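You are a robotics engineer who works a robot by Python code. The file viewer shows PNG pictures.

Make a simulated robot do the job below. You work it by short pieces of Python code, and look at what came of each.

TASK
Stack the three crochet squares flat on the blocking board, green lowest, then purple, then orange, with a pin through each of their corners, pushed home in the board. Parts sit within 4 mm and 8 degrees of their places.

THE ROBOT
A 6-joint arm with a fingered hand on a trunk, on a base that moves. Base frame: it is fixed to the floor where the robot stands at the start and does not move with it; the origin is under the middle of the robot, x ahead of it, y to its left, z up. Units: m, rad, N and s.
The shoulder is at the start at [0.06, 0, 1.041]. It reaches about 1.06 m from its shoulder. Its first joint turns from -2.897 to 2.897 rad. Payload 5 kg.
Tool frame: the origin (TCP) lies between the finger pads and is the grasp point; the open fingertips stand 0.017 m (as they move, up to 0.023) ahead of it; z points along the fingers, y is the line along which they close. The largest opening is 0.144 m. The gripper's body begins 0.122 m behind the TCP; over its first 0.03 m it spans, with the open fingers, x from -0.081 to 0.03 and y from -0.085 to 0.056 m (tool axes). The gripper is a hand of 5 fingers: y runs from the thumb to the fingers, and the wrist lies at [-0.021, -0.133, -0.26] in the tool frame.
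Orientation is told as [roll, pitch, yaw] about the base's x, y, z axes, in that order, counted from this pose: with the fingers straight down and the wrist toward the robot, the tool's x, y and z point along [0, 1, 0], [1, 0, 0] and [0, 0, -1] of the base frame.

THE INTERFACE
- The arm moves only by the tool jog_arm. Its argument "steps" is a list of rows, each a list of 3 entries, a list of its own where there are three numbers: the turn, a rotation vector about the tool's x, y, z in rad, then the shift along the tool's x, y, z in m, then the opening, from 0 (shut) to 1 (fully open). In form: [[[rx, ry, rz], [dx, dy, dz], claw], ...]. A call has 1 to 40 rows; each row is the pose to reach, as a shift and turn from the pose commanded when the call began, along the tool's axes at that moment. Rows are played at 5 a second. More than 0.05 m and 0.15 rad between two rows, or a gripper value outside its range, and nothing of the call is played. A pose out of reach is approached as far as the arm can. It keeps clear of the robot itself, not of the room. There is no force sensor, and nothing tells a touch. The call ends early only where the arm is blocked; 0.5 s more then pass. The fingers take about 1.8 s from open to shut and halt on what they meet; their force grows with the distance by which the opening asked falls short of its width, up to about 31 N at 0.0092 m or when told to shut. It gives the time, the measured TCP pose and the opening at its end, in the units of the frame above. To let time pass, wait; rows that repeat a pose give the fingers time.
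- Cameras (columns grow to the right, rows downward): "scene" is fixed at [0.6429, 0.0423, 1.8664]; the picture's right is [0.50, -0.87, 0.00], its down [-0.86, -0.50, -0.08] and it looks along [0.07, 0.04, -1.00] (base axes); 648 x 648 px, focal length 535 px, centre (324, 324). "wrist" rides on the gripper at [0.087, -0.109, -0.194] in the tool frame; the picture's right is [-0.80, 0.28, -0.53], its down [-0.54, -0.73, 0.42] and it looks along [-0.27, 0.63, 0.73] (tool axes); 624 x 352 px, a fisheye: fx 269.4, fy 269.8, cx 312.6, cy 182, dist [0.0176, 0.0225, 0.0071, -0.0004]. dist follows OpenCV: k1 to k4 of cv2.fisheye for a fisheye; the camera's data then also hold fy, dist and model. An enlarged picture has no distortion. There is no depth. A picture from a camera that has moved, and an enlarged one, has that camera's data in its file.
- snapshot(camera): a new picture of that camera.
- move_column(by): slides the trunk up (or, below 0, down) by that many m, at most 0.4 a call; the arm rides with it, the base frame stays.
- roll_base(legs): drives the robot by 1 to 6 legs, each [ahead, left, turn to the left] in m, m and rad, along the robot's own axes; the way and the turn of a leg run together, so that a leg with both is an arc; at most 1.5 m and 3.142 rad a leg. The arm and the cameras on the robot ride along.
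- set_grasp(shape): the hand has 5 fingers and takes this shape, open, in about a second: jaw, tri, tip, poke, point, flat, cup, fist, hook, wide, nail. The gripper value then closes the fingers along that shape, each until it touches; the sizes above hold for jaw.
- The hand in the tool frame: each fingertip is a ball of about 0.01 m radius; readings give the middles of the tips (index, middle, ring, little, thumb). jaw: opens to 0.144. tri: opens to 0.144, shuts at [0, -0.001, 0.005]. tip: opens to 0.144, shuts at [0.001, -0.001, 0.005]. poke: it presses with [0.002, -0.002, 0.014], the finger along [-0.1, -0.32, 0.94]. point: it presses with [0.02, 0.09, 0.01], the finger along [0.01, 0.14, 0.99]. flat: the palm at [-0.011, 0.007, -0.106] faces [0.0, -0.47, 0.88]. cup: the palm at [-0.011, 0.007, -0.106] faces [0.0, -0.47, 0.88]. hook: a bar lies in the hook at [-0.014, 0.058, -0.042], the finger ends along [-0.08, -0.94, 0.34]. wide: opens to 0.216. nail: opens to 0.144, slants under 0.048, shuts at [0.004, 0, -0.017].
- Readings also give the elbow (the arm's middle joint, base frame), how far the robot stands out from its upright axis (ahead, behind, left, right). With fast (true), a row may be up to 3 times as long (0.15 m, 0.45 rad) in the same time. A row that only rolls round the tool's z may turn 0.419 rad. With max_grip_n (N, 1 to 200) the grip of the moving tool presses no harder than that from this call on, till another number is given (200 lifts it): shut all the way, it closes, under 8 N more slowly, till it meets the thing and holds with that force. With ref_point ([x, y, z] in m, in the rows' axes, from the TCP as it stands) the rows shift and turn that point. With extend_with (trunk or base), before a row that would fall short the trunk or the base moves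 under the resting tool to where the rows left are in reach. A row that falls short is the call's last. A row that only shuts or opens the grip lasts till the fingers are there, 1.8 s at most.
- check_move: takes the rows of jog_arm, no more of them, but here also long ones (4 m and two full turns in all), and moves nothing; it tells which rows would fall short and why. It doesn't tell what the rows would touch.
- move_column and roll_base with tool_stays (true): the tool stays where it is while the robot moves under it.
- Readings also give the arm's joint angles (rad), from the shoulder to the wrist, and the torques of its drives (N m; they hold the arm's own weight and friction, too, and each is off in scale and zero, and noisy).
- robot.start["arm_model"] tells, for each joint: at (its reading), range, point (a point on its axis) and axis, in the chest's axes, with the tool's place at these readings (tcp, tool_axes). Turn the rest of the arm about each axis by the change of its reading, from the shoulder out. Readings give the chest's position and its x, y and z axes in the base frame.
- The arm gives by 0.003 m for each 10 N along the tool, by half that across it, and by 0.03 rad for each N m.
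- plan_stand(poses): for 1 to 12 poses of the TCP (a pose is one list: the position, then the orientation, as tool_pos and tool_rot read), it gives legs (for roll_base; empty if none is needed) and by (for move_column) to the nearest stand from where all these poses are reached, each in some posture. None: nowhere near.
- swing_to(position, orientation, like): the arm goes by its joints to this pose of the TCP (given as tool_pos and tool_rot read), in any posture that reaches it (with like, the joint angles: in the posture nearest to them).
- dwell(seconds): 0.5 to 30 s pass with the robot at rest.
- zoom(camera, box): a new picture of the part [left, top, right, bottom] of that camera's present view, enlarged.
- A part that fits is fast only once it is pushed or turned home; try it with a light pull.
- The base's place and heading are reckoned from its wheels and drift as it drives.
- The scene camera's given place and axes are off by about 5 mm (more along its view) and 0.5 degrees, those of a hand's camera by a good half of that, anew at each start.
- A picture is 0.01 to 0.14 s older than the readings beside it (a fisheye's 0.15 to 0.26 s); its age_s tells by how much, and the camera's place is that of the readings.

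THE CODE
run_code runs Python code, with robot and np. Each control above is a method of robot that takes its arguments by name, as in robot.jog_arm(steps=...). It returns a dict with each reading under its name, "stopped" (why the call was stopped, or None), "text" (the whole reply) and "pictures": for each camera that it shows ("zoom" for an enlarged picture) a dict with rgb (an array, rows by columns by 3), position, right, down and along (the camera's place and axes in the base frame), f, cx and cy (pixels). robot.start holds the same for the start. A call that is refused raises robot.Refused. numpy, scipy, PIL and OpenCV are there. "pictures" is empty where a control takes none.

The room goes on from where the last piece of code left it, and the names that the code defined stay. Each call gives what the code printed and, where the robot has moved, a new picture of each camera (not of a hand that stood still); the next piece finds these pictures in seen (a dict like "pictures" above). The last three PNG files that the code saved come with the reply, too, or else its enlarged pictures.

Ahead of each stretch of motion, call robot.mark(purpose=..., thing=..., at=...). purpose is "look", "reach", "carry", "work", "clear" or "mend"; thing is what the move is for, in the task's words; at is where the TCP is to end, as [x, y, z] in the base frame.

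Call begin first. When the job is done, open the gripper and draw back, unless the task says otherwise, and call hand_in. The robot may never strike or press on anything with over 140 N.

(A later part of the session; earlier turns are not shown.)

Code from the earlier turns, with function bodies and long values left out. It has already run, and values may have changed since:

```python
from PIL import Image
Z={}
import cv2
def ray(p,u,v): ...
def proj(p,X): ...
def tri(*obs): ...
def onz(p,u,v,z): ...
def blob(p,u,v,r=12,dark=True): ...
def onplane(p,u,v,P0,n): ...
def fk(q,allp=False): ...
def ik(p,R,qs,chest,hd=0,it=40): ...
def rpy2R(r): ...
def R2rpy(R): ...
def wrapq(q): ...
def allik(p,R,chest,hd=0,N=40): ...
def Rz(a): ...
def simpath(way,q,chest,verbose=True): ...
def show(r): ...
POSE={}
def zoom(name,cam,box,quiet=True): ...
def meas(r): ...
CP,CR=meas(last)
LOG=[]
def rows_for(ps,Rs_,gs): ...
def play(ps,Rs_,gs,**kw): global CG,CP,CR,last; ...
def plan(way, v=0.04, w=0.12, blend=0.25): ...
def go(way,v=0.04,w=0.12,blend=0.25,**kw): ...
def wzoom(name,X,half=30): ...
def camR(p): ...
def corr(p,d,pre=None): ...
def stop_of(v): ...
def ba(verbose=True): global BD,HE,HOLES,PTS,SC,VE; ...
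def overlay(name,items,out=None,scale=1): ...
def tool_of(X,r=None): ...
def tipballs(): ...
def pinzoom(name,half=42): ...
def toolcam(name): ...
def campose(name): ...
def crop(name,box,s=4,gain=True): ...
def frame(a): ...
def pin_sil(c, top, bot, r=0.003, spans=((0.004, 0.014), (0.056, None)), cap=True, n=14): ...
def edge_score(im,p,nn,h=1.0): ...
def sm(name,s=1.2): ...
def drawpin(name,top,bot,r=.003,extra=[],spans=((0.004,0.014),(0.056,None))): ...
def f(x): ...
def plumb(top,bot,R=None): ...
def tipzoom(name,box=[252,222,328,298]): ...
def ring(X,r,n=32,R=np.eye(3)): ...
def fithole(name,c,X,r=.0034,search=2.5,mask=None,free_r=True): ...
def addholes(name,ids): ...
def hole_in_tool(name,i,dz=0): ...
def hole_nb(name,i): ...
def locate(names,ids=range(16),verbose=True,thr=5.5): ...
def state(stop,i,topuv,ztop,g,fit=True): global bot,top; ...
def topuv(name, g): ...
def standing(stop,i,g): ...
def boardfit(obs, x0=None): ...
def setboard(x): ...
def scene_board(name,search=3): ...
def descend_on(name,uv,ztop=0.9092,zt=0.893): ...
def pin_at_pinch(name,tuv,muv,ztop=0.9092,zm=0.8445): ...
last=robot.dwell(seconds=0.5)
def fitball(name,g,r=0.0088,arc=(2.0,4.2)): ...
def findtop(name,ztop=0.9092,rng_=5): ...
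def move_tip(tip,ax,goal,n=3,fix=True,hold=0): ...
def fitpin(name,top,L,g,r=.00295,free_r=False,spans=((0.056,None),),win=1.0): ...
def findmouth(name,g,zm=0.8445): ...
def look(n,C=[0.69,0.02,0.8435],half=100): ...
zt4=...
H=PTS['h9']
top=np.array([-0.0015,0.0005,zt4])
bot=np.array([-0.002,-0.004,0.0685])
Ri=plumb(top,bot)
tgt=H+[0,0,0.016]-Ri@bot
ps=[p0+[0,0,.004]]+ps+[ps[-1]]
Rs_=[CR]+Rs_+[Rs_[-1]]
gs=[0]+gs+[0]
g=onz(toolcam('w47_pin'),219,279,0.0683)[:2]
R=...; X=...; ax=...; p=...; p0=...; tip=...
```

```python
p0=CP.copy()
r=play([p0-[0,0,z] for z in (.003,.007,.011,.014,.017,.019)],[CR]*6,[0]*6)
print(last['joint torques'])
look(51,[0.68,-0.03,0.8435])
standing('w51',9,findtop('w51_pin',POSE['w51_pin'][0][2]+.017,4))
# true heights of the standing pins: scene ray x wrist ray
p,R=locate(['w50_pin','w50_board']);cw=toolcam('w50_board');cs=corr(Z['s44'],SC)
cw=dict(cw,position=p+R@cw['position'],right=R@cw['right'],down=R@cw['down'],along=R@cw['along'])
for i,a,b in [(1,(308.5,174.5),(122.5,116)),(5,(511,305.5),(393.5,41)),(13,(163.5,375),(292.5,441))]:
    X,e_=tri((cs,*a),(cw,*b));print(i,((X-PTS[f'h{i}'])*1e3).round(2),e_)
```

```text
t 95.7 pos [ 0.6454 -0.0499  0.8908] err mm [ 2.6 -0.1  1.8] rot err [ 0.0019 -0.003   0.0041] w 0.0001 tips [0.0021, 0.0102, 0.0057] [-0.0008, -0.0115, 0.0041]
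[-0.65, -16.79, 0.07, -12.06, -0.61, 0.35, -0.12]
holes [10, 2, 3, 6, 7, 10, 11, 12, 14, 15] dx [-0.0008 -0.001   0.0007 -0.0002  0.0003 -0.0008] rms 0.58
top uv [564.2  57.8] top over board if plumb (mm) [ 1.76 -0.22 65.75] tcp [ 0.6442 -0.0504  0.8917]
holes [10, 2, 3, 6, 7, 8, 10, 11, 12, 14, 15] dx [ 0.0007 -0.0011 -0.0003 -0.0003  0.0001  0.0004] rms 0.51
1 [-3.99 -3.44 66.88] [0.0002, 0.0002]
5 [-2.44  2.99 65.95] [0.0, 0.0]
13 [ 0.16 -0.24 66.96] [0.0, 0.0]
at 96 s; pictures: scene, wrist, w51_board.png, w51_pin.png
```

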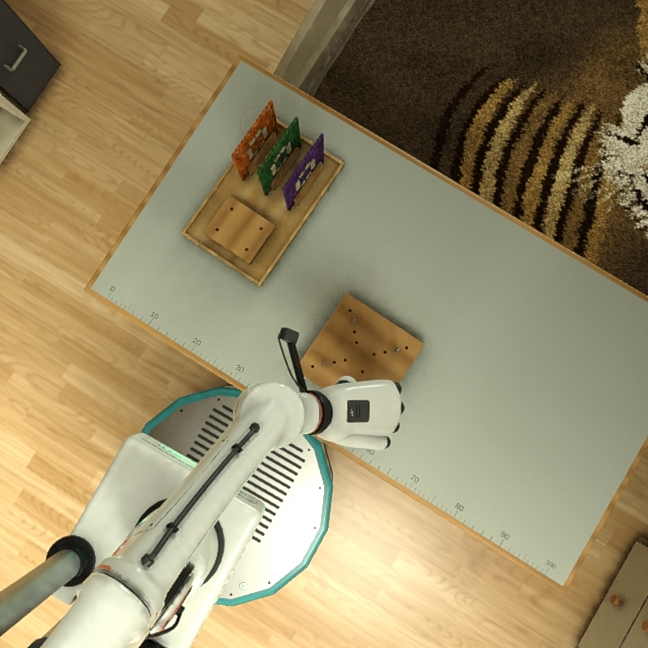

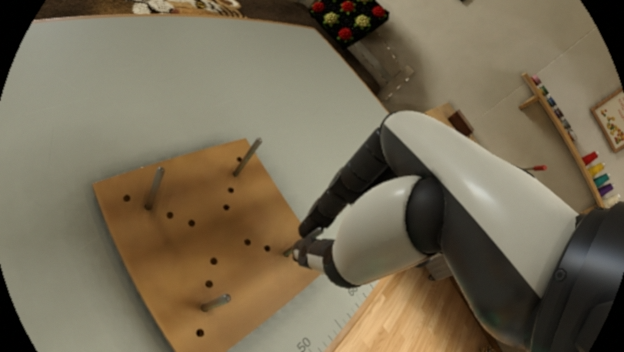

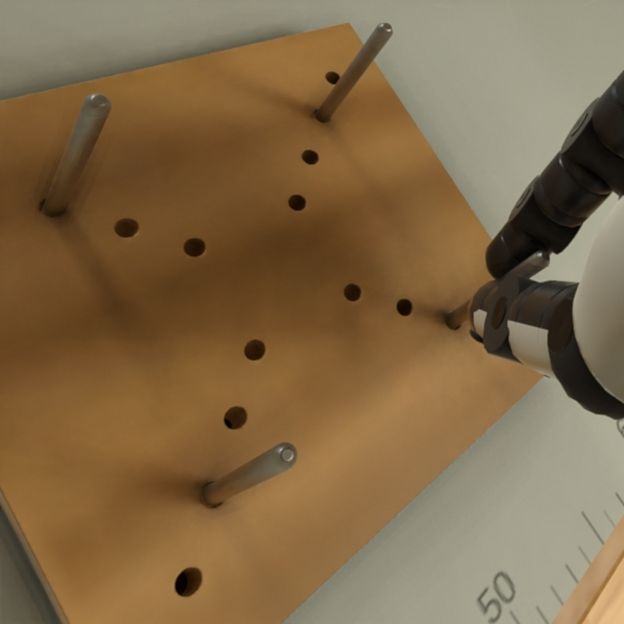

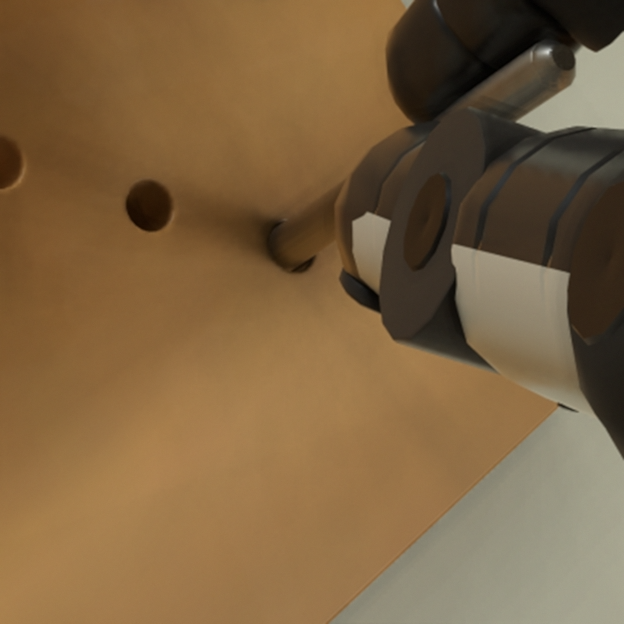

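```python
robot.mark(purpose='clear',thing='fourth pin',at=[0.65,-0.05,0.95])
p0=CP+[-.0008,0,.003]
r=play([p0,p0],[CR]*2,[0,0.14])
f=np.array([-0.1,-0.32,0.94]);f/=np.linalg.norm(f)
Rk=plumb(np.zeros(3),f,rpy2R([0,0,-1.1]));PK=np.array([0.002,-0.002,0.004])  # ball centre
TOP={1:PTS['h1']+[-.004,-.00345,.0668],5:PTS['h5']+[-.00244,.003,.0665],13:PTS['h13']+[.0002,-.0002,.067]}
chest=np.array(last['chest position'])
for i in (1,5,13,9):print(i,ik(PTS[f'h{i}']+[0,0,.08],Rk,last['joint angles'],chest))
hov=TOP[5]+[0,0,.045]-Rk@PK
robot.mark(purpose='reach',thing='far right pin',at=(hov-[0,0,.035]).tolist())
r=go([(CP+[0,0,.06],CR,0.14),(hov+[0,0,.012],Rk,0.14)],v=0.035)
last=robot.set_grasp(shape='poke');show(last)
look(52,[0.70,-0.02,0.8435])
```

```text
t 97.3 pos [ 0.6435 -0.0503  0.8918] err mm [ 1.5 -0.5 -0.2] rot err [ 0.0028 -0.0047  0.0032] w 0.0233 tips [0.0003, 0.021, 0.0046] [0.0, -0.0224, 0.0042]
1 (array([-0.2299,  0.0986,  0.    ,  2.2668, -1.6181,  1.1082,  2.0039]), np.float64(8.075545628689401e-09), np.float64(0.10940494292374103))
5 (array([ 0.0297,  0.0556,  0.    ,  2.3189, -1.7209,  0.8929,  2.0406]), np.float64(6.761601080137223e-07), np.float64(0.08765293037886243))
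13 (array([-0.3314, -0.1488,  0.    ,  2.538 , -1.5969,  1.1824,  2.0307]), np.float64(2.6062032746710632e-08), np.float64(0.1148519107032038))
9 (array([ 0.0135, -0.2193,  0.    ,  2.6026, -1.7228,  0.9052,  2.0509]), np.float64(1.452324053879542e-06), np.float64(0.08583036977926757))
t 99.0 pos [ 0.7368 -0.0579  0.9691] err mm [ 0.  -0.7 -1.7] rot err [ 0.0031  0.0036 -0.0022] w 0.0229 tips [0.0009, 0.0203, 0.005] [0.0, -0.0224, 0.0042]
stopped None
clock 100.6
tool_pos [0.7363, -0.0575, 0.9691]
tool_rot [0.104, -0.325, -1.121]
grip_width 0.0
fingertips [[0.0032, 0.0046, 0.0062], [-0.0129, -0.0053, -0.0653], [-0.0359, -0.0103, -0.0722], [-0.0555, -0.0124, -0.0786], [0.0113, -0.0008, -0.0557]]
joint angles [0.035, -0.045, 0.0, 2.292, -1.597, 0.915, 1.854]
chest position [0.175, 0.1187, 1.04]
robot x, y, heading [0.1721, 0.1176, 0.006]
at 101 s; pictures: scene, wrist, w52_board.png, w52_pin.png
```

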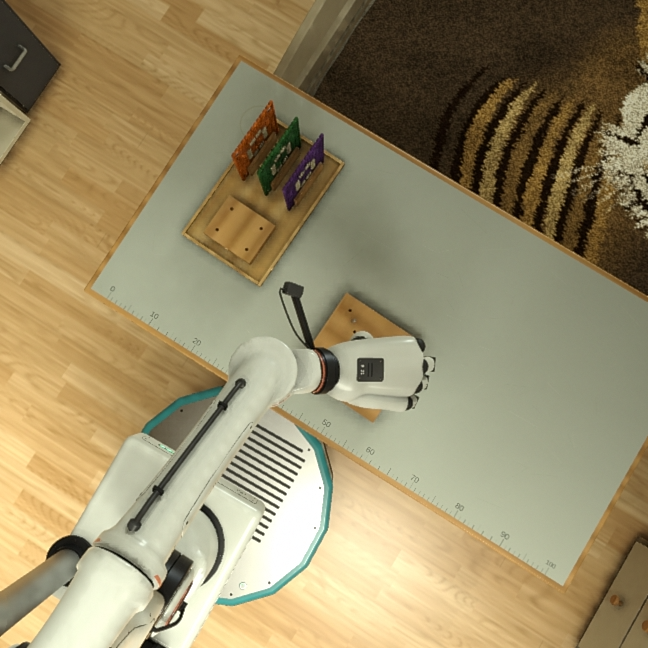

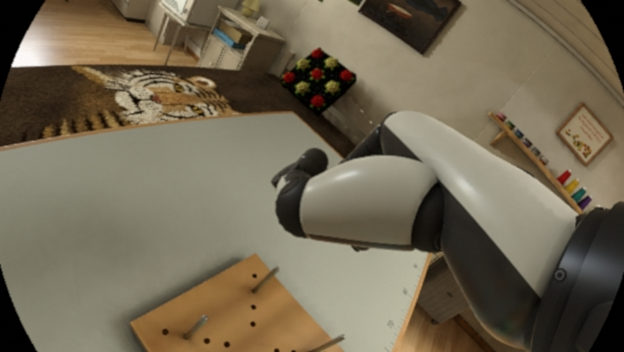

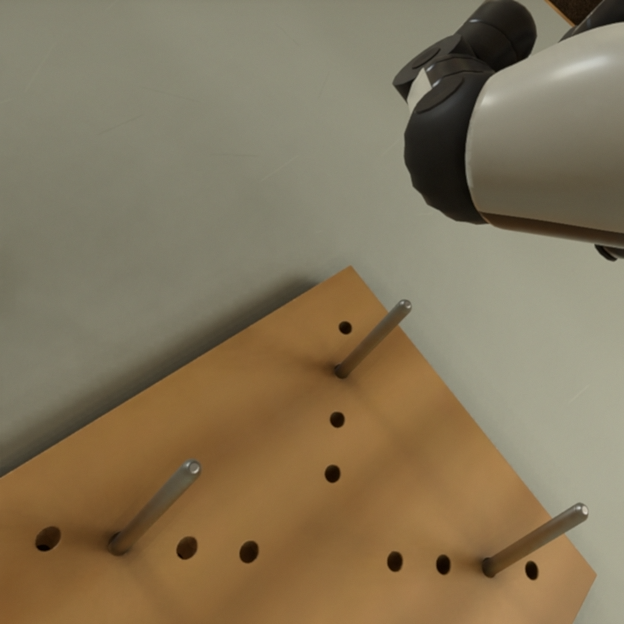

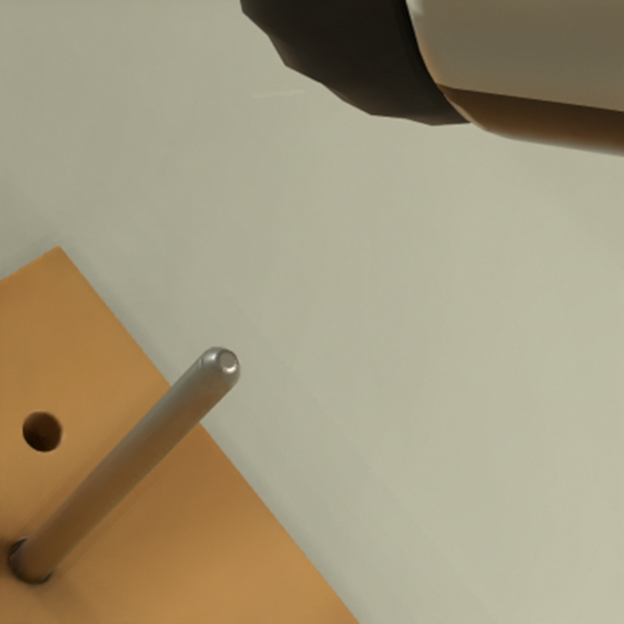

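```python
p,R=locate(['w52_board'])
PK=np.array([0.0022,0.003,0.0055])
cur=p+R@PK;goal=TOP[5]+[0,0,.015];print(cur-TOP[5])
p0=CP.copy();d=goal-cur
r=play([p0+d*t for t in (.25,.6,.88,1,1,1)],[CR]*6,[0]*6,max_grip_n=200)
look(53,[0.70,-0.02,0.8435])
p,R=locate(['w53_board']);print('ball-top',(p+R@np.array(last['fingertips'][0])-TOP[5])*1e3,last['joint torques'])
```

```text
holes [0, 2, 3, 4, 6, 7, 8, 10, 11] dx [ 0.0002 -0.0005 -0.0006  0.0015  0.0008  0.0036] rms 0.41
[ 0.0024 -0.0057  0.0541]
t 101.9 pos [ 0.7328 -0.052   0.9319] err mm [-1.6 -0.4  0.2] rot err [ 0.0009  0.0015 -0.0018] w 0.0 tips [0.0033, 0.0015, 0.0048] [0.0096, -0.0041, -0.0577]
holes [0, 2, 3, 4, 6, 7, 8, 10, 11] dx [ 0.0013 -0.0007 -0.0007  0.0004  0.0002  0.0041] rms 0.36
ball-top [-0.0521  2.7867 17.6119] [0.14, -23.89, 0.14, -13.7, -1.23, 1.04, 0.04]
at 102 s; pictures: scene, wrist, w53_board.png, w53_pin.png
```

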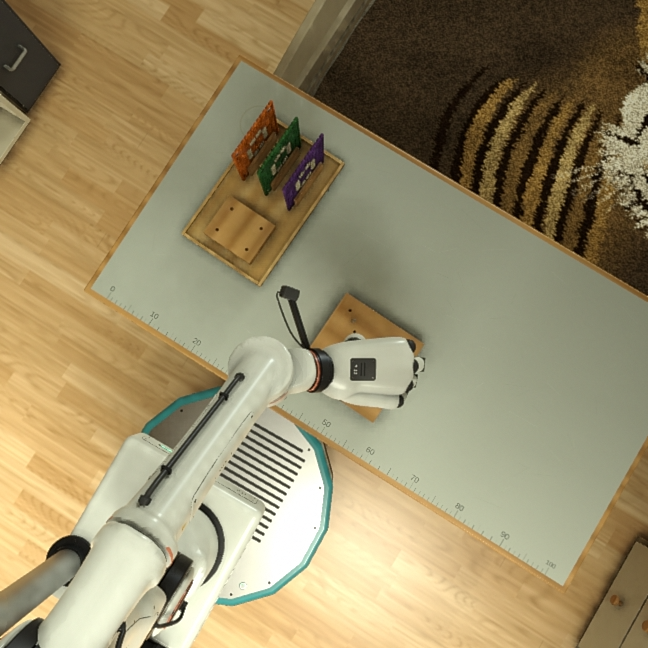

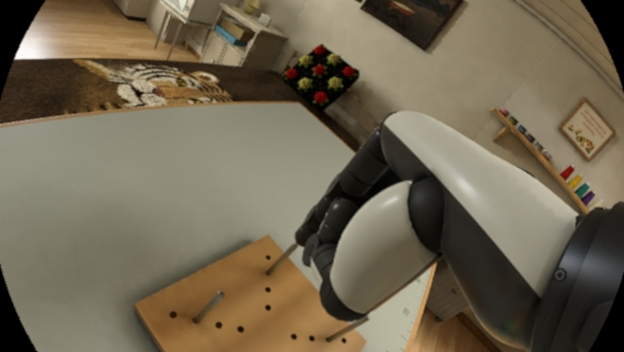

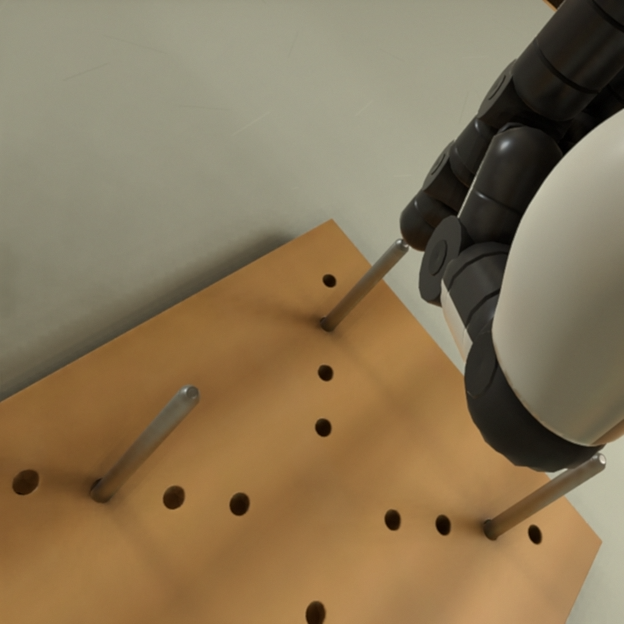

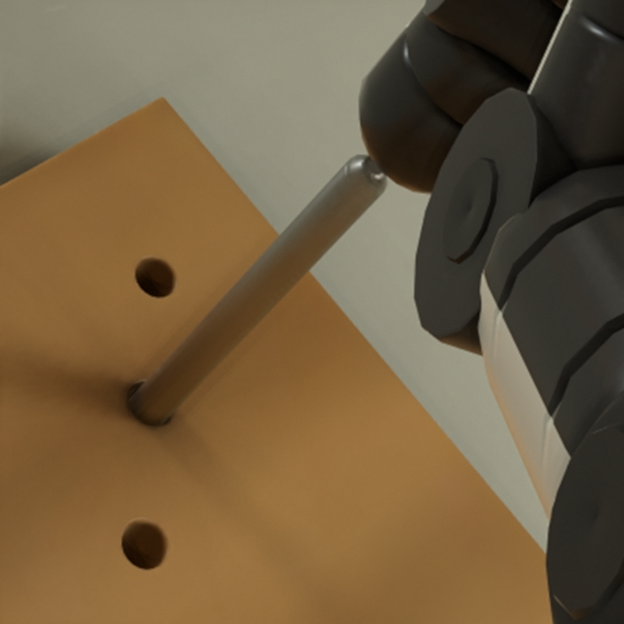

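```python
b,sc=fitball('w53_pin',(.003,.0015,.0048),r=0.0088,arc=(1.6,3.7));print(b,sc)
PKc=np.r_[b*1e-3,.0048];off=p+R@PKc-TOP[5];print('ball-top',off*1e3)
overlay_c=toolcam('w53_pin');im=Z['w53_pin']['rgb'].copy()
dd=PKc-overlay_c['position'];dd/=np.linalg.norm(dd);a_,b_=frame(dd);t_=np.linspace(0,6.28,50)
for u,v in proj(overlay_c,PKc+.0088*(np.outer(np.cos(t_),a_)+np.outer(np.sin(t_),b_))):cv2.circle(im,(int(u),int(v)),1,(0,255,0),-1)
for u,v in proj(overlay_c,(TOP[5]+np.outer([0,.009,.0176],[0,0,1])-p)@R):cv2.circle(im,(int(u),int(v)),2,(255,0,0),-1)
Image.fromarray(im).save('c.png')
```

```text
[ 2.2 -0.9] 9.5
ball-top [-2.0184  4.3147 16.7352]
at 102 s; pictures: c.png
```

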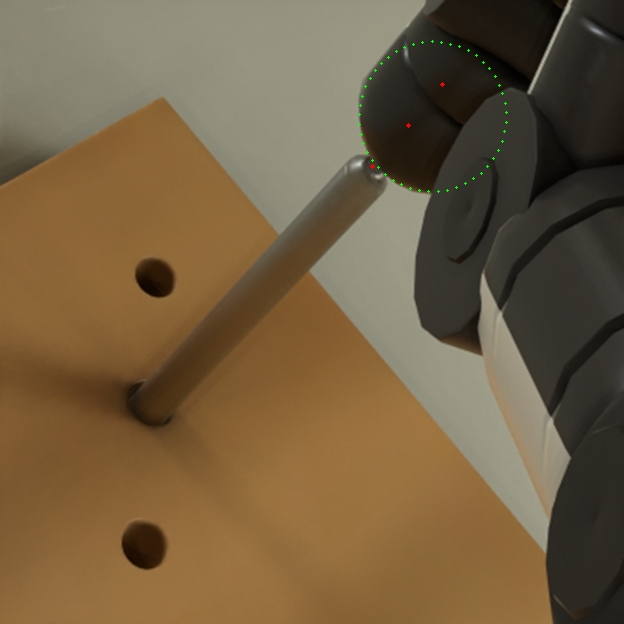

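```python
PKc=np.array([.0024,-.0002,.0048])
off=p+R@PKc-TOP[5];p0=CP-np.r_[off[:2]*.85,0.005]
r=play([p0]*4,[CR]*4,[0]*4)
look(54,[0.70,-0.02,0.8435])
p,R=locate(['w54_board']);off=p+R@PKc-TOP[5];print('ball-top',off*1e3,last['joint torques'])
```

```text
t 102.8 pos [ 0.7347 -0.0532  0.9268] err mm [-1.   1.6  0.1] rot err [0.0035 0.0006 0.0018] w 0.0 tips [0.0033, 0.0015, 0.0048] [0.0096, -0.0041, -0.0577]
holes [2, 3, 4, 6, 7, 8, 10, 11] dx [ 0.0013 -0.0014 -0.0001  0.0005 -0.0001  0.0005] rms 0.4
ball-top [ 0.0367  1.079  12.3217] [-0.16, -24.47, 0.74, -13.91, -1.22, 1.29, 0.05]
at 103 s; pictures: scene, wrist, w54_board.png, w54_pin.png
```

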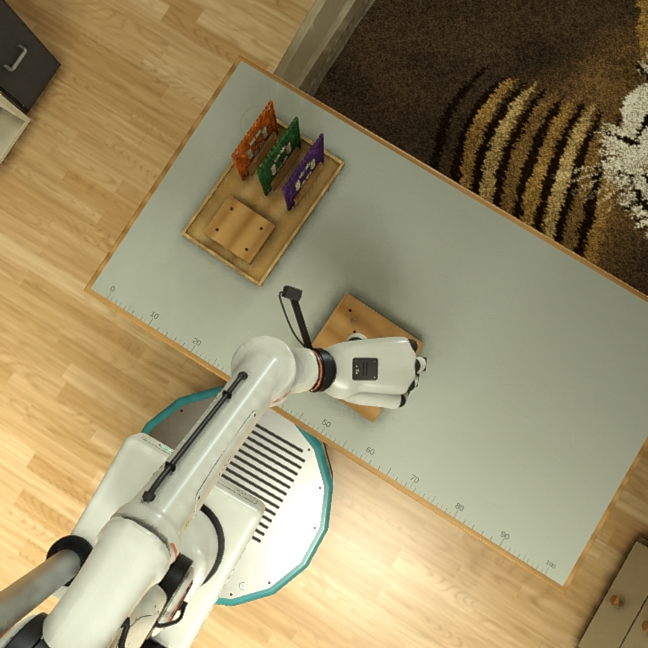

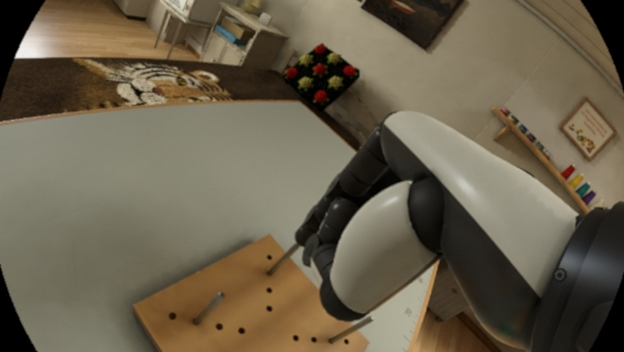

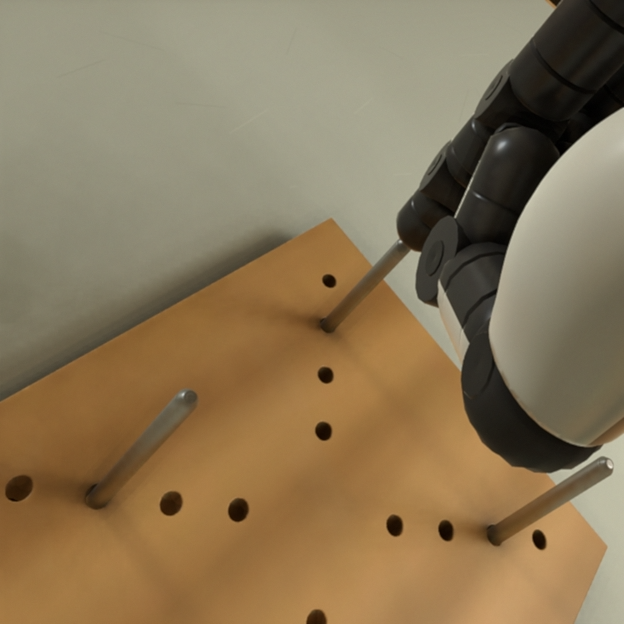

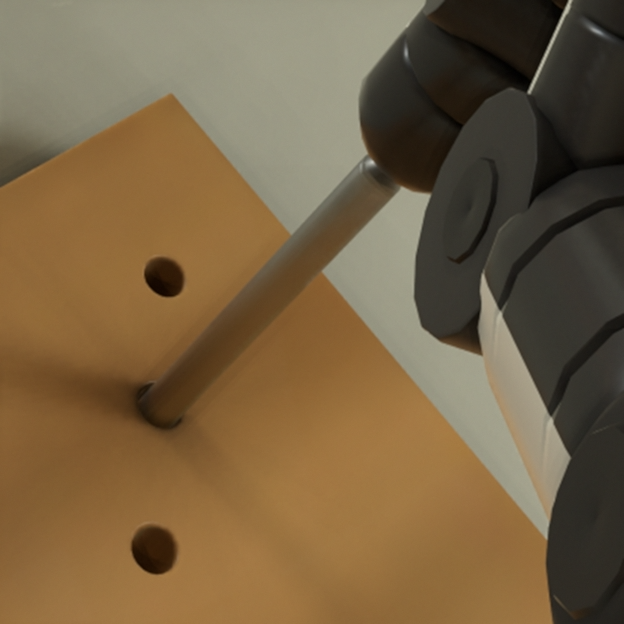

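```python
robot.mark(purpose='work',thing='far right pin',at=(CP+[.0024,-.003,-.004]).tolist())
p0=CP+[0,-.0004,0];s=np.r_[(PTS['h5']-TOP[5])[:2],0]
r=play([p0-[0,0,.002],p0-[0,0,.005],p0-[0,0,.007],p0-[0,0,.007]+s*.5,p0-[0,0,.007]+s*.9],[CR]*5,[0]*5)
look(55,[0.70,-0.02,0.8435])
p,R=locate(['w55_board']);print('ball-hole',(p+R@PKc-PTS['h5'])*1e3,last['joint torques'])
drawpin('w55_pin',R.T@(PTS['h5']+[0,0,.0667]-p),R.T@(PTS['h5']-p),.003,[(ring(PTS['h5'],.0033)-p)@R],spans=((0.004,None),))
```

```text
t 104.2 pos [ 0.7383 -0.0579  0.9227] err mm [0.4 0.  3. ] rot err [ 0.002  -0.0032 -0.0012] w 0.0 tips [0.0035, 0.0005, 0.0035] [0.0096, -0.0041, -0.0577]
holes [2, 3, 6, 7, 8, 10, 11] dx [-0.0008 -0.0003  0.0001  0.0002 -0.0008  0.0006] rms 0.39
ball-hole [-0.0369  0.4273 74.3853] [-0.26, -19.42, 0.45, -10.46, -0.7, 0.9, -0.1]
at 104 s; pictures: scene, wrist, w55_board.png, w55_pin.png, w55_pin_o.png
```

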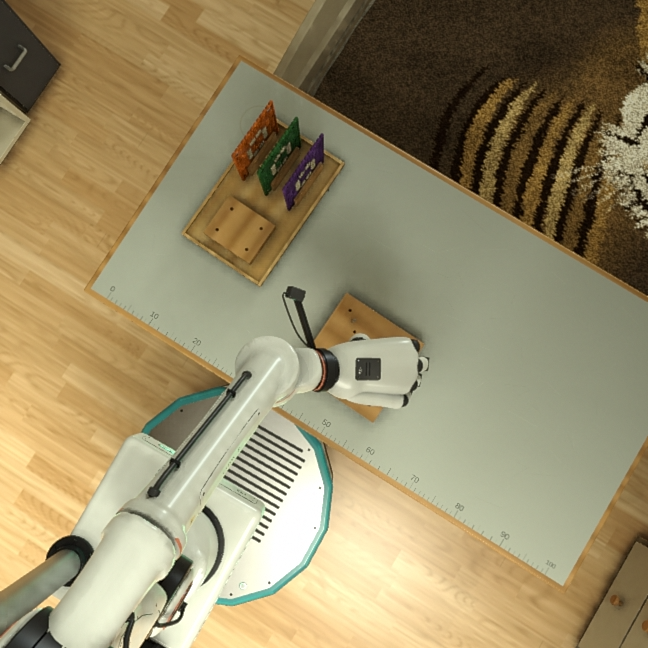

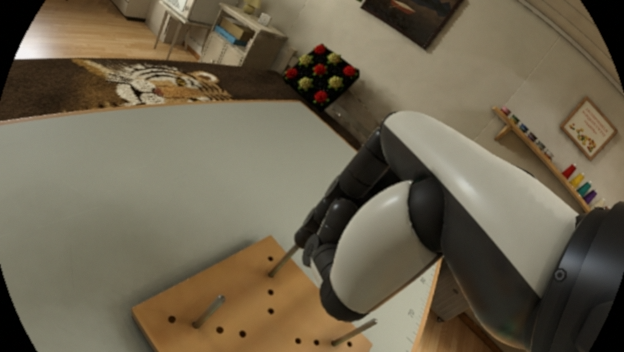

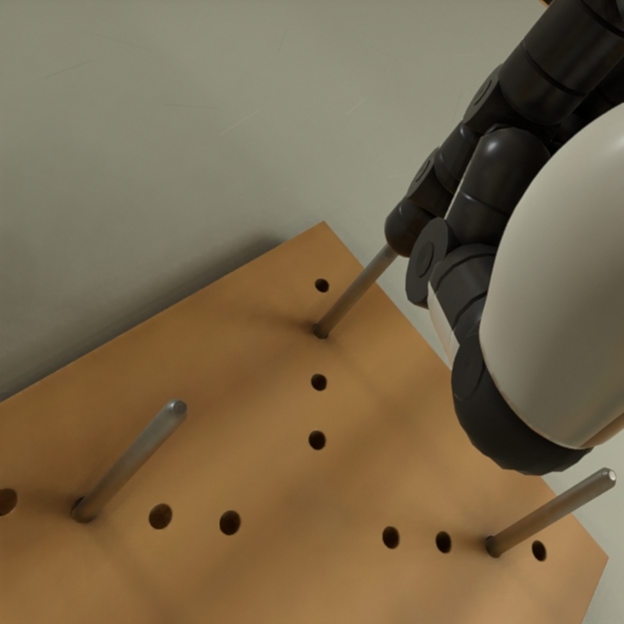

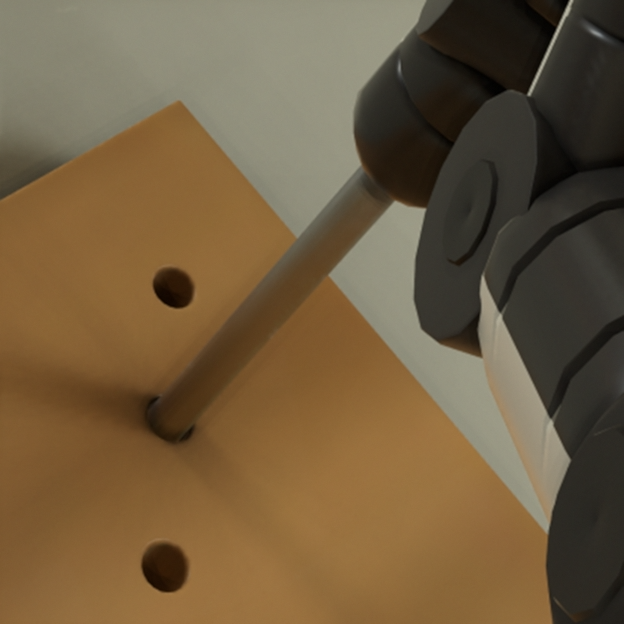

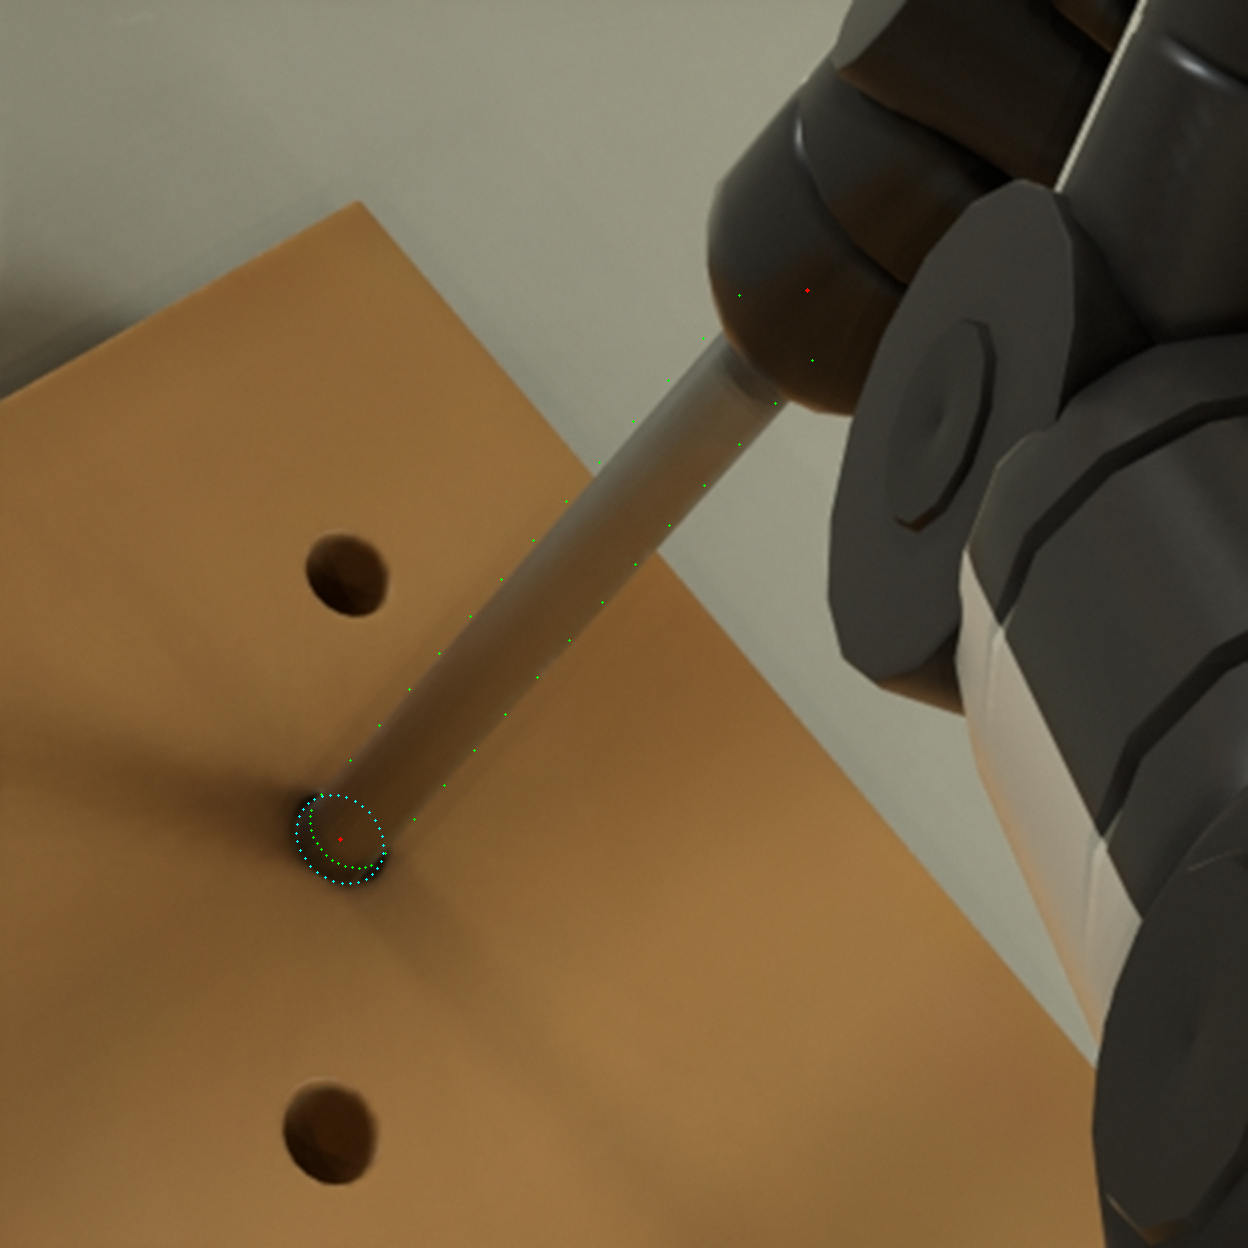

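```python
b,sc=fitball('w55_pin',(.003,-.002,.0035),r=0.0088,arc=(1.6,3.7));print(b,sc,(p+R@np.r_[b*1e-3,.0035]-PTS['h5'])*1e3)
yh=CR[:,1].copy();yh[2]=0;yh/=np.linalg.norm(yh)
p0=CP.copy();d=yh*.003+[0,0,-.010]
r=play([p0+d*t for t in (.25,.5,.75,1)],[CR]*4,[0]*4)
look(56,[0.70,-0.02,0.8435])
p,R=locate(['w56_board']);print('ball-hole',(p+R@np.array(last['fingertips'][0])-PTS['h5'])*1e3,last['joint torques'])
drawpin('w56_pin',R.T@(PTS['h5']+[0,0,.0667]-p),R.T@(PTS['h5']-p),.003,[(ring(PTS['h5'],.0033)-p)@R],spans=((0.004,None),))
```

```text
[ 2.6 -3.6] 8.3 [-1.5798  3.7266 74.5406]
t 105.2 pos [ 0.7397 -0.0598  0.9214] err mm [ 0.5  0.8 11.7] rot err [-0.0001 -0.0127 -0.0016] w 0.0 tips [0.0032, -0.0001, 0.0041] [0.0096, -0.0041, -0.0577]
holes [2, 3, 6, 7, 8, 10, 11] dx [-0.0005 -0.0001  0.0005 -0.      0.0012  0.0018] rms 0.18
ball-hole [ 2.1822 -0.716  74.6453] [0.02, -6.82, 0.24, -3.42, 0.34, -0.87, -0.41]
at 105 s; pictures: scene, wrist, w56_board.png, w56_pin.png, w56_pin_o.png
```

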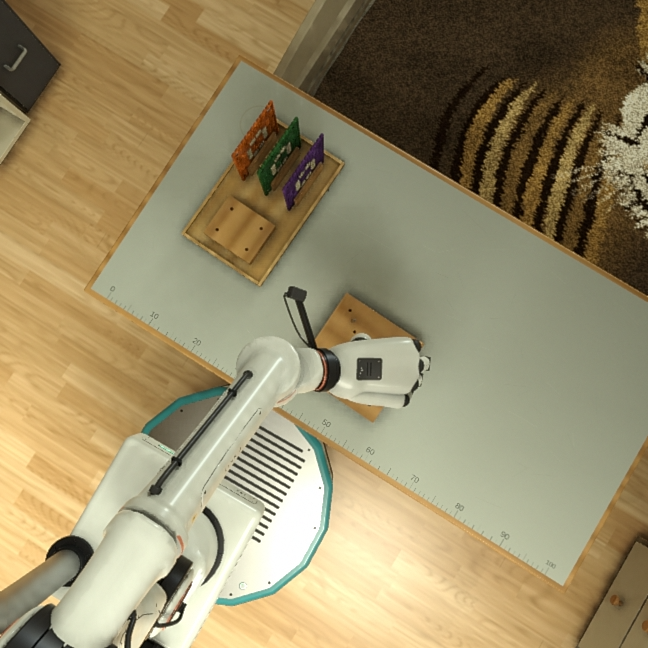

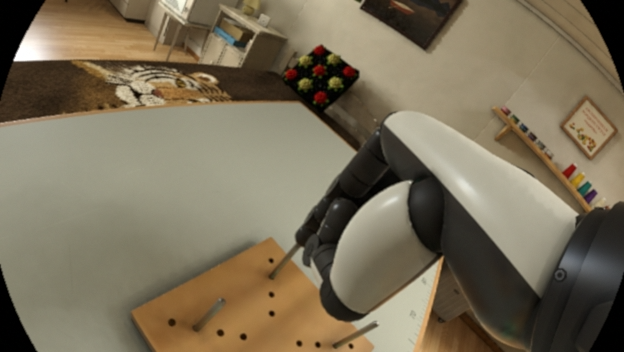

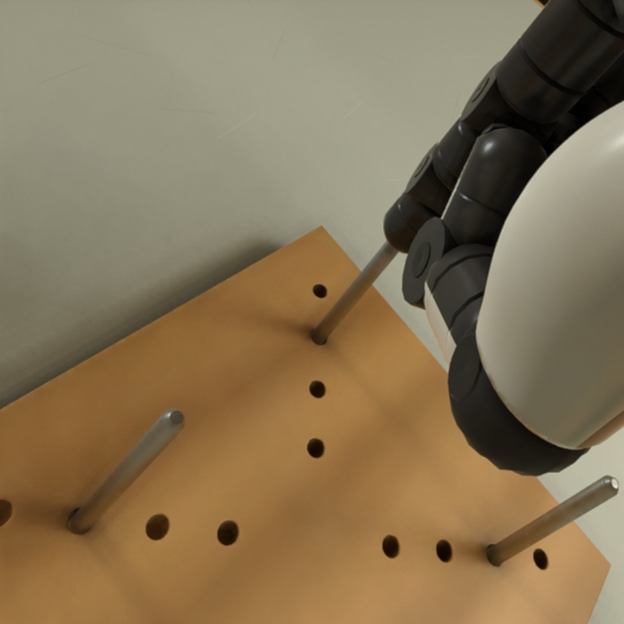

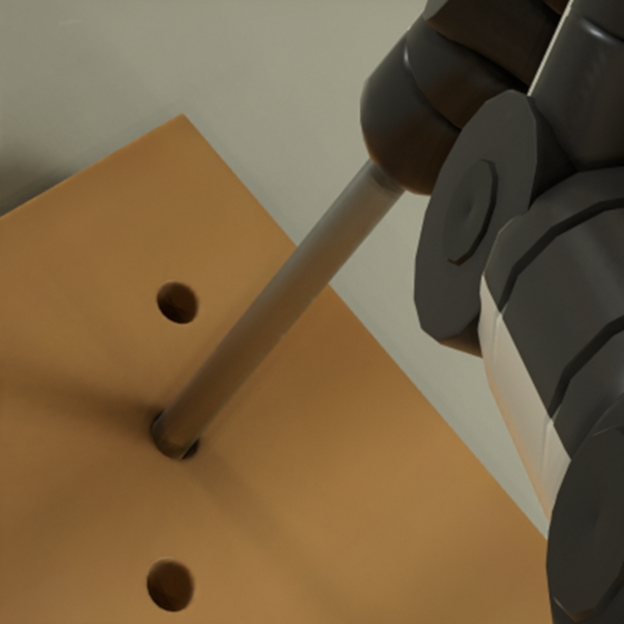

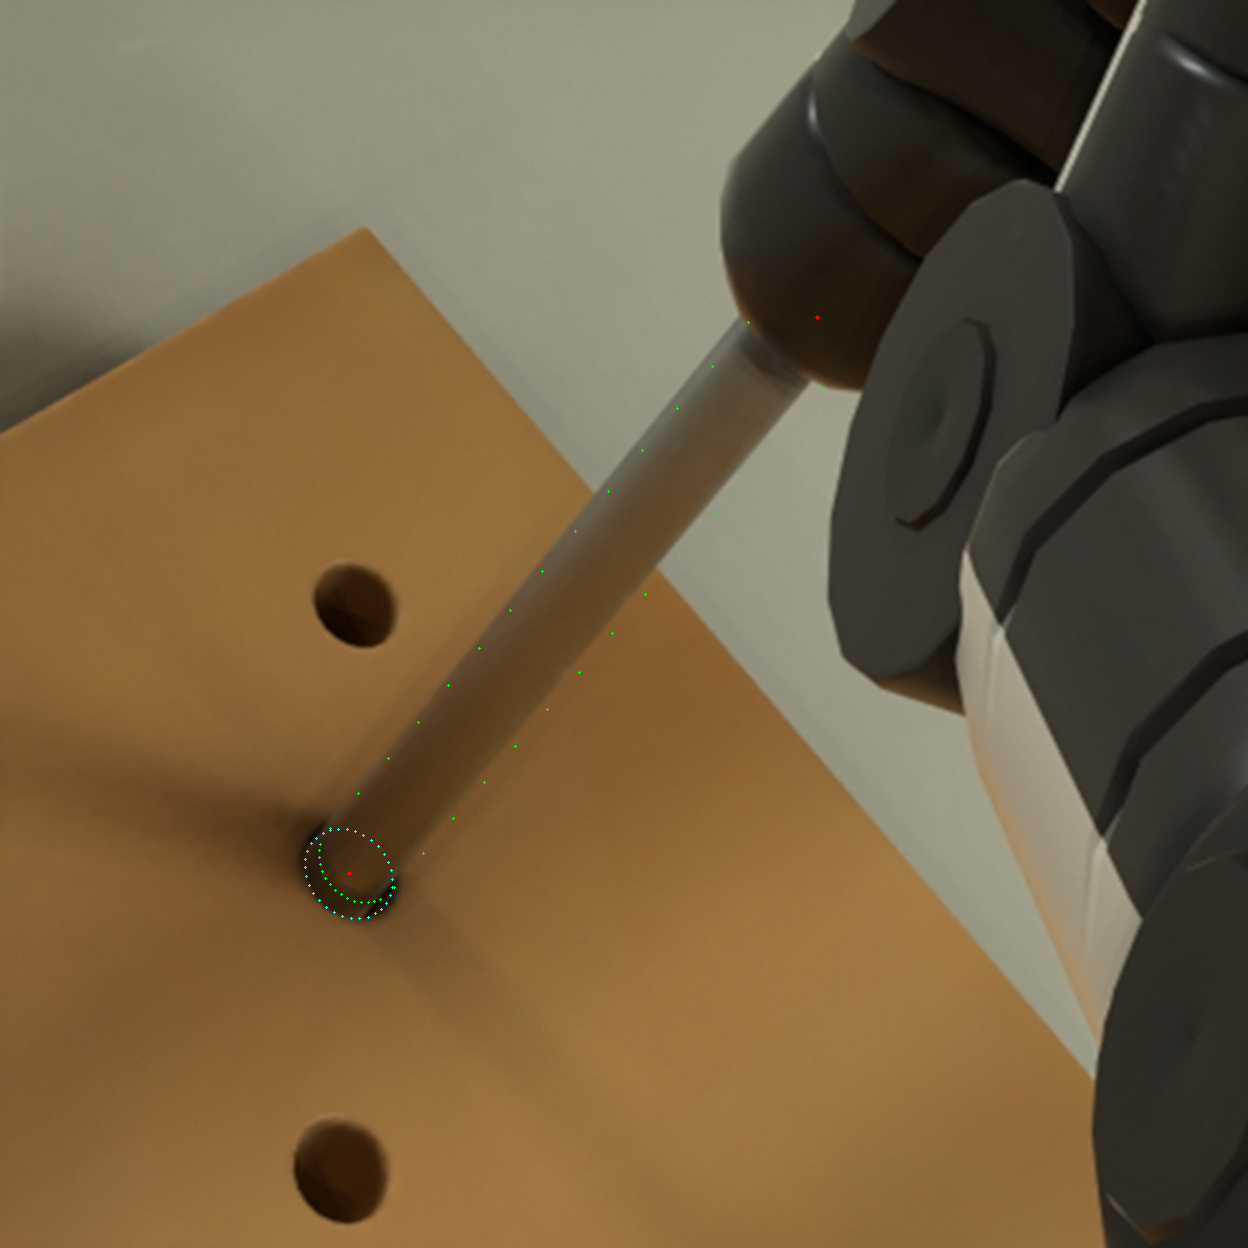

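```python
p1=CP.copy();d=-yh*.0025+[0,0,.011]
r=play([p1+d*t for t in (.35,.7,1)],[CR]*3,[0]*3)
look(57,[0.70,-0.02,0.8435])
p,R=locate(['w57_board']);print('ball-hole',(p+R@np.array(last['fingertips'][0])-PTS['h5'])*1e3,last['joint torques'])
drawpin('w57_pin',R.T@(PTS['h5']+[0,0,.0667]-p),R.T@(PTS['h5']-p),.003,[(ring(PTS['h5'],.0033)-p)@R],spans=((0.004,None),))
```

```text
t 106.3 pos [ 0.7389 -0.0574  0.9232] err mm [0.8 1.  2.5] rot err [ 0.0017 -0.0003 -0.0022] w 0.0 tips [0.0029, 0.0011, 0.0045] [0.0096, -0.0041, -0.0577]
holes [2, 3, 4, 6, 7, 8, 10, 11] dx [ 0.0001 -0.0012  0.0001  0.0005 -0.0017  0.0026] rms 0.46
ball-hole [ 1.7472 -1.1847 75.6836] [0.45, -22.28, 0.38, -12.54, -0.93, 1.02, -0.07]
at 106 s; pictures: scene, wrist, w57_board.png, w57_pin.png, w57_pin_o.png
```

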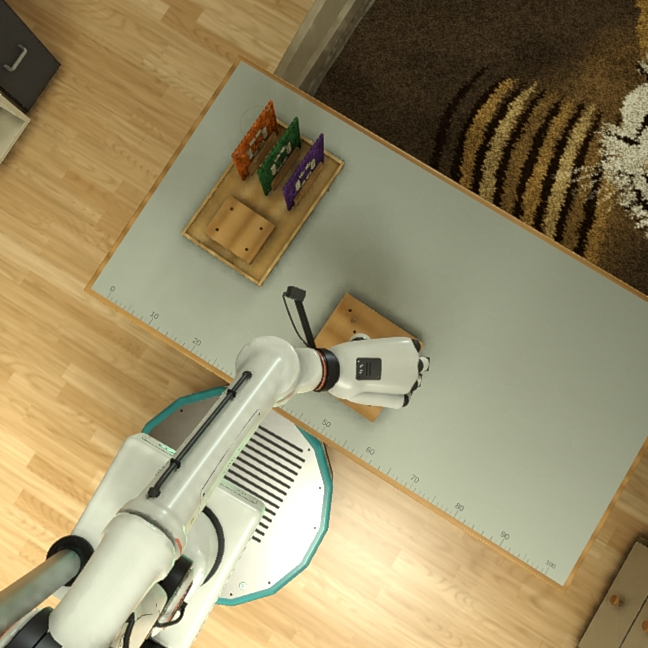

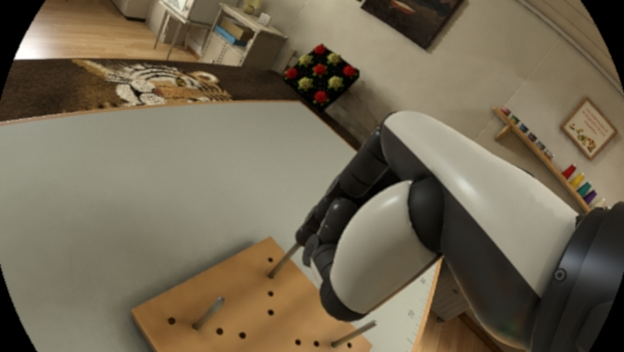

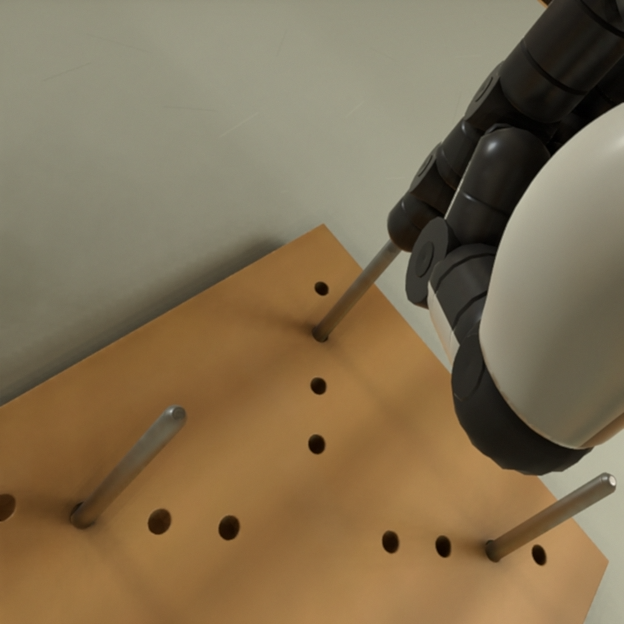

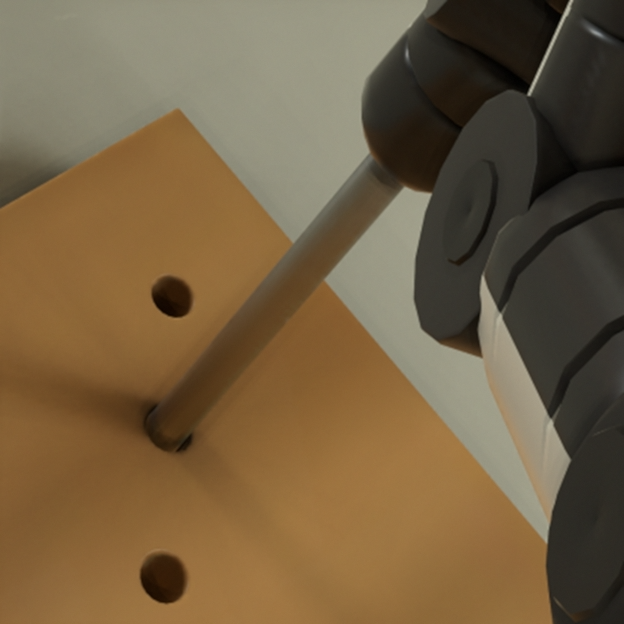

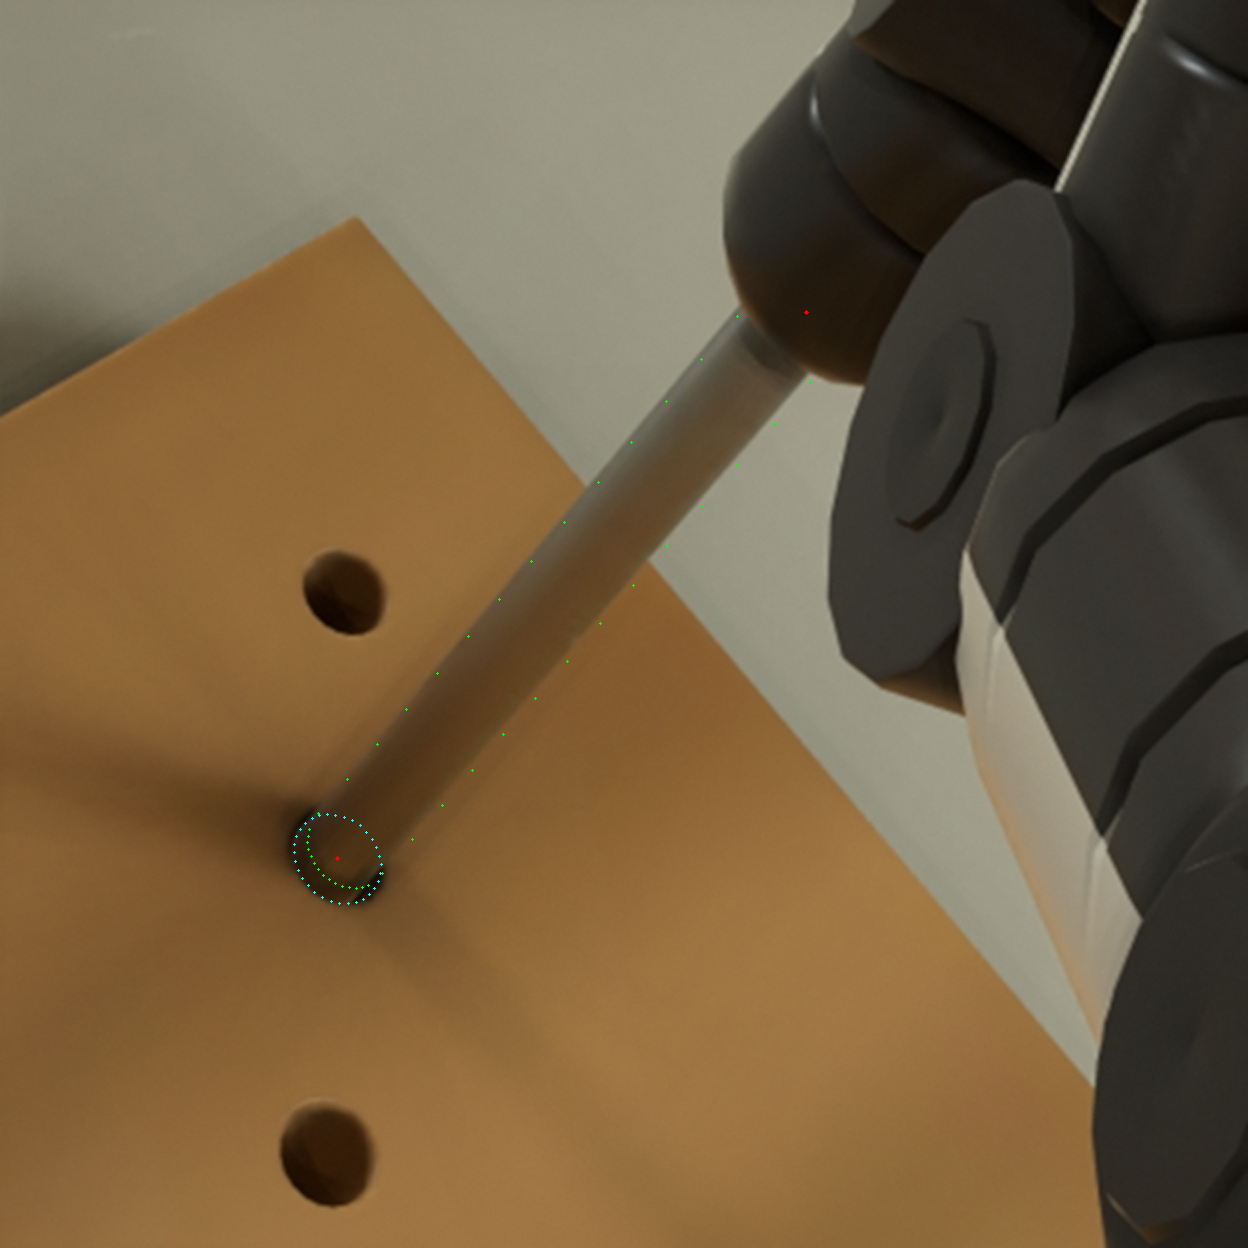

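```python
p1=CP.copy();sd=np.array([-.002,0.0007,0])
r=play([p1+sd*.6,p1+sd],[CR]*2,[0]*2)
look(58,[0.70,-0.02,0.8435])
p,R=locate(['w58_board']);print('ball-hole',(p+R@np.array(last['fingertips'][0])-PTS['h5'])*1e3,last['joint torques'])
drawpin('w58_pin',R.T@(PTS['h5']+[0,0,.0667]-p),R.T@(PTS['h5']-p),.003,[(ring(PTS['h5'],.0033)-p)@R],spans=((0.004,None),))
def leanfit(stop,i):
    p,R=locate([stop+'_board'],verbose=False);c=toolcam(stop+'_pin');im=sm(stop+'_pin');H=PTS[f'h{i}']
    v=p+R@c['position']-H;s=np.array([-v[1],v[0],0]);s/=np.linalg.norm(s)
    def f(x):return -edge_score(im,*pin_sil(c,R.T@(H+[0,0,.0667]+s*x[0]*1e-3-p),R.T@(H+s*x[1]*1e-3-p),.00295,((.008,.06),),False,30)).mean()
    best=min(([a,b] for a in np.arange(-6,6,.1) for b in np.arange(-1,1.01,.1)),key=f);return s.round(2),np.round(best,2)
for n in range(54,59):print(n,leanfit(f'w{n}',5))
```

```text
t 106.7 pos [ 0.7362 -0.0589  0.9229] err mm [ 0.1 -1.2  2.2] rot err [ 0.0017 -0.0003 -0.0022] w 0.0 tips [0.0029, 0.0011, 0.0045] [0.0096, -0.0041, -0.0577]
holes [2, 3, 4, 6, 7, 8, 10, 11] dx [ 0.0022 -0.0008 -0.0002  0.0003 -0.0008  0.0019] rms 0.34
ball-hole [ 1.4839 -1.6274 75.6051] [0.28, -21.61, 0.25, -11.64, -0.92, 0.98, -0.08]
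54 (array([-0.99, -0.11,  0.  ]), array([2.4, 0.2]))
55 (array([-0.99, -0.11,  0.  ]), array([ 0.7, -0.2]))
56 (array([-0.99, -0.1 ,  0.  ]), array([-0.8, -0.4]))
57 (array([-0.99, -0.1 ,  0.  ]), array([-0.4, -0.3]))
58 (array([-0.99, -0.1 ,  0.  ]), array([-0.2, -0.2]))
at 107 s; pictures: scene, wrist, w58_board.png, w58_pin.png, w58_pin_o.png
```

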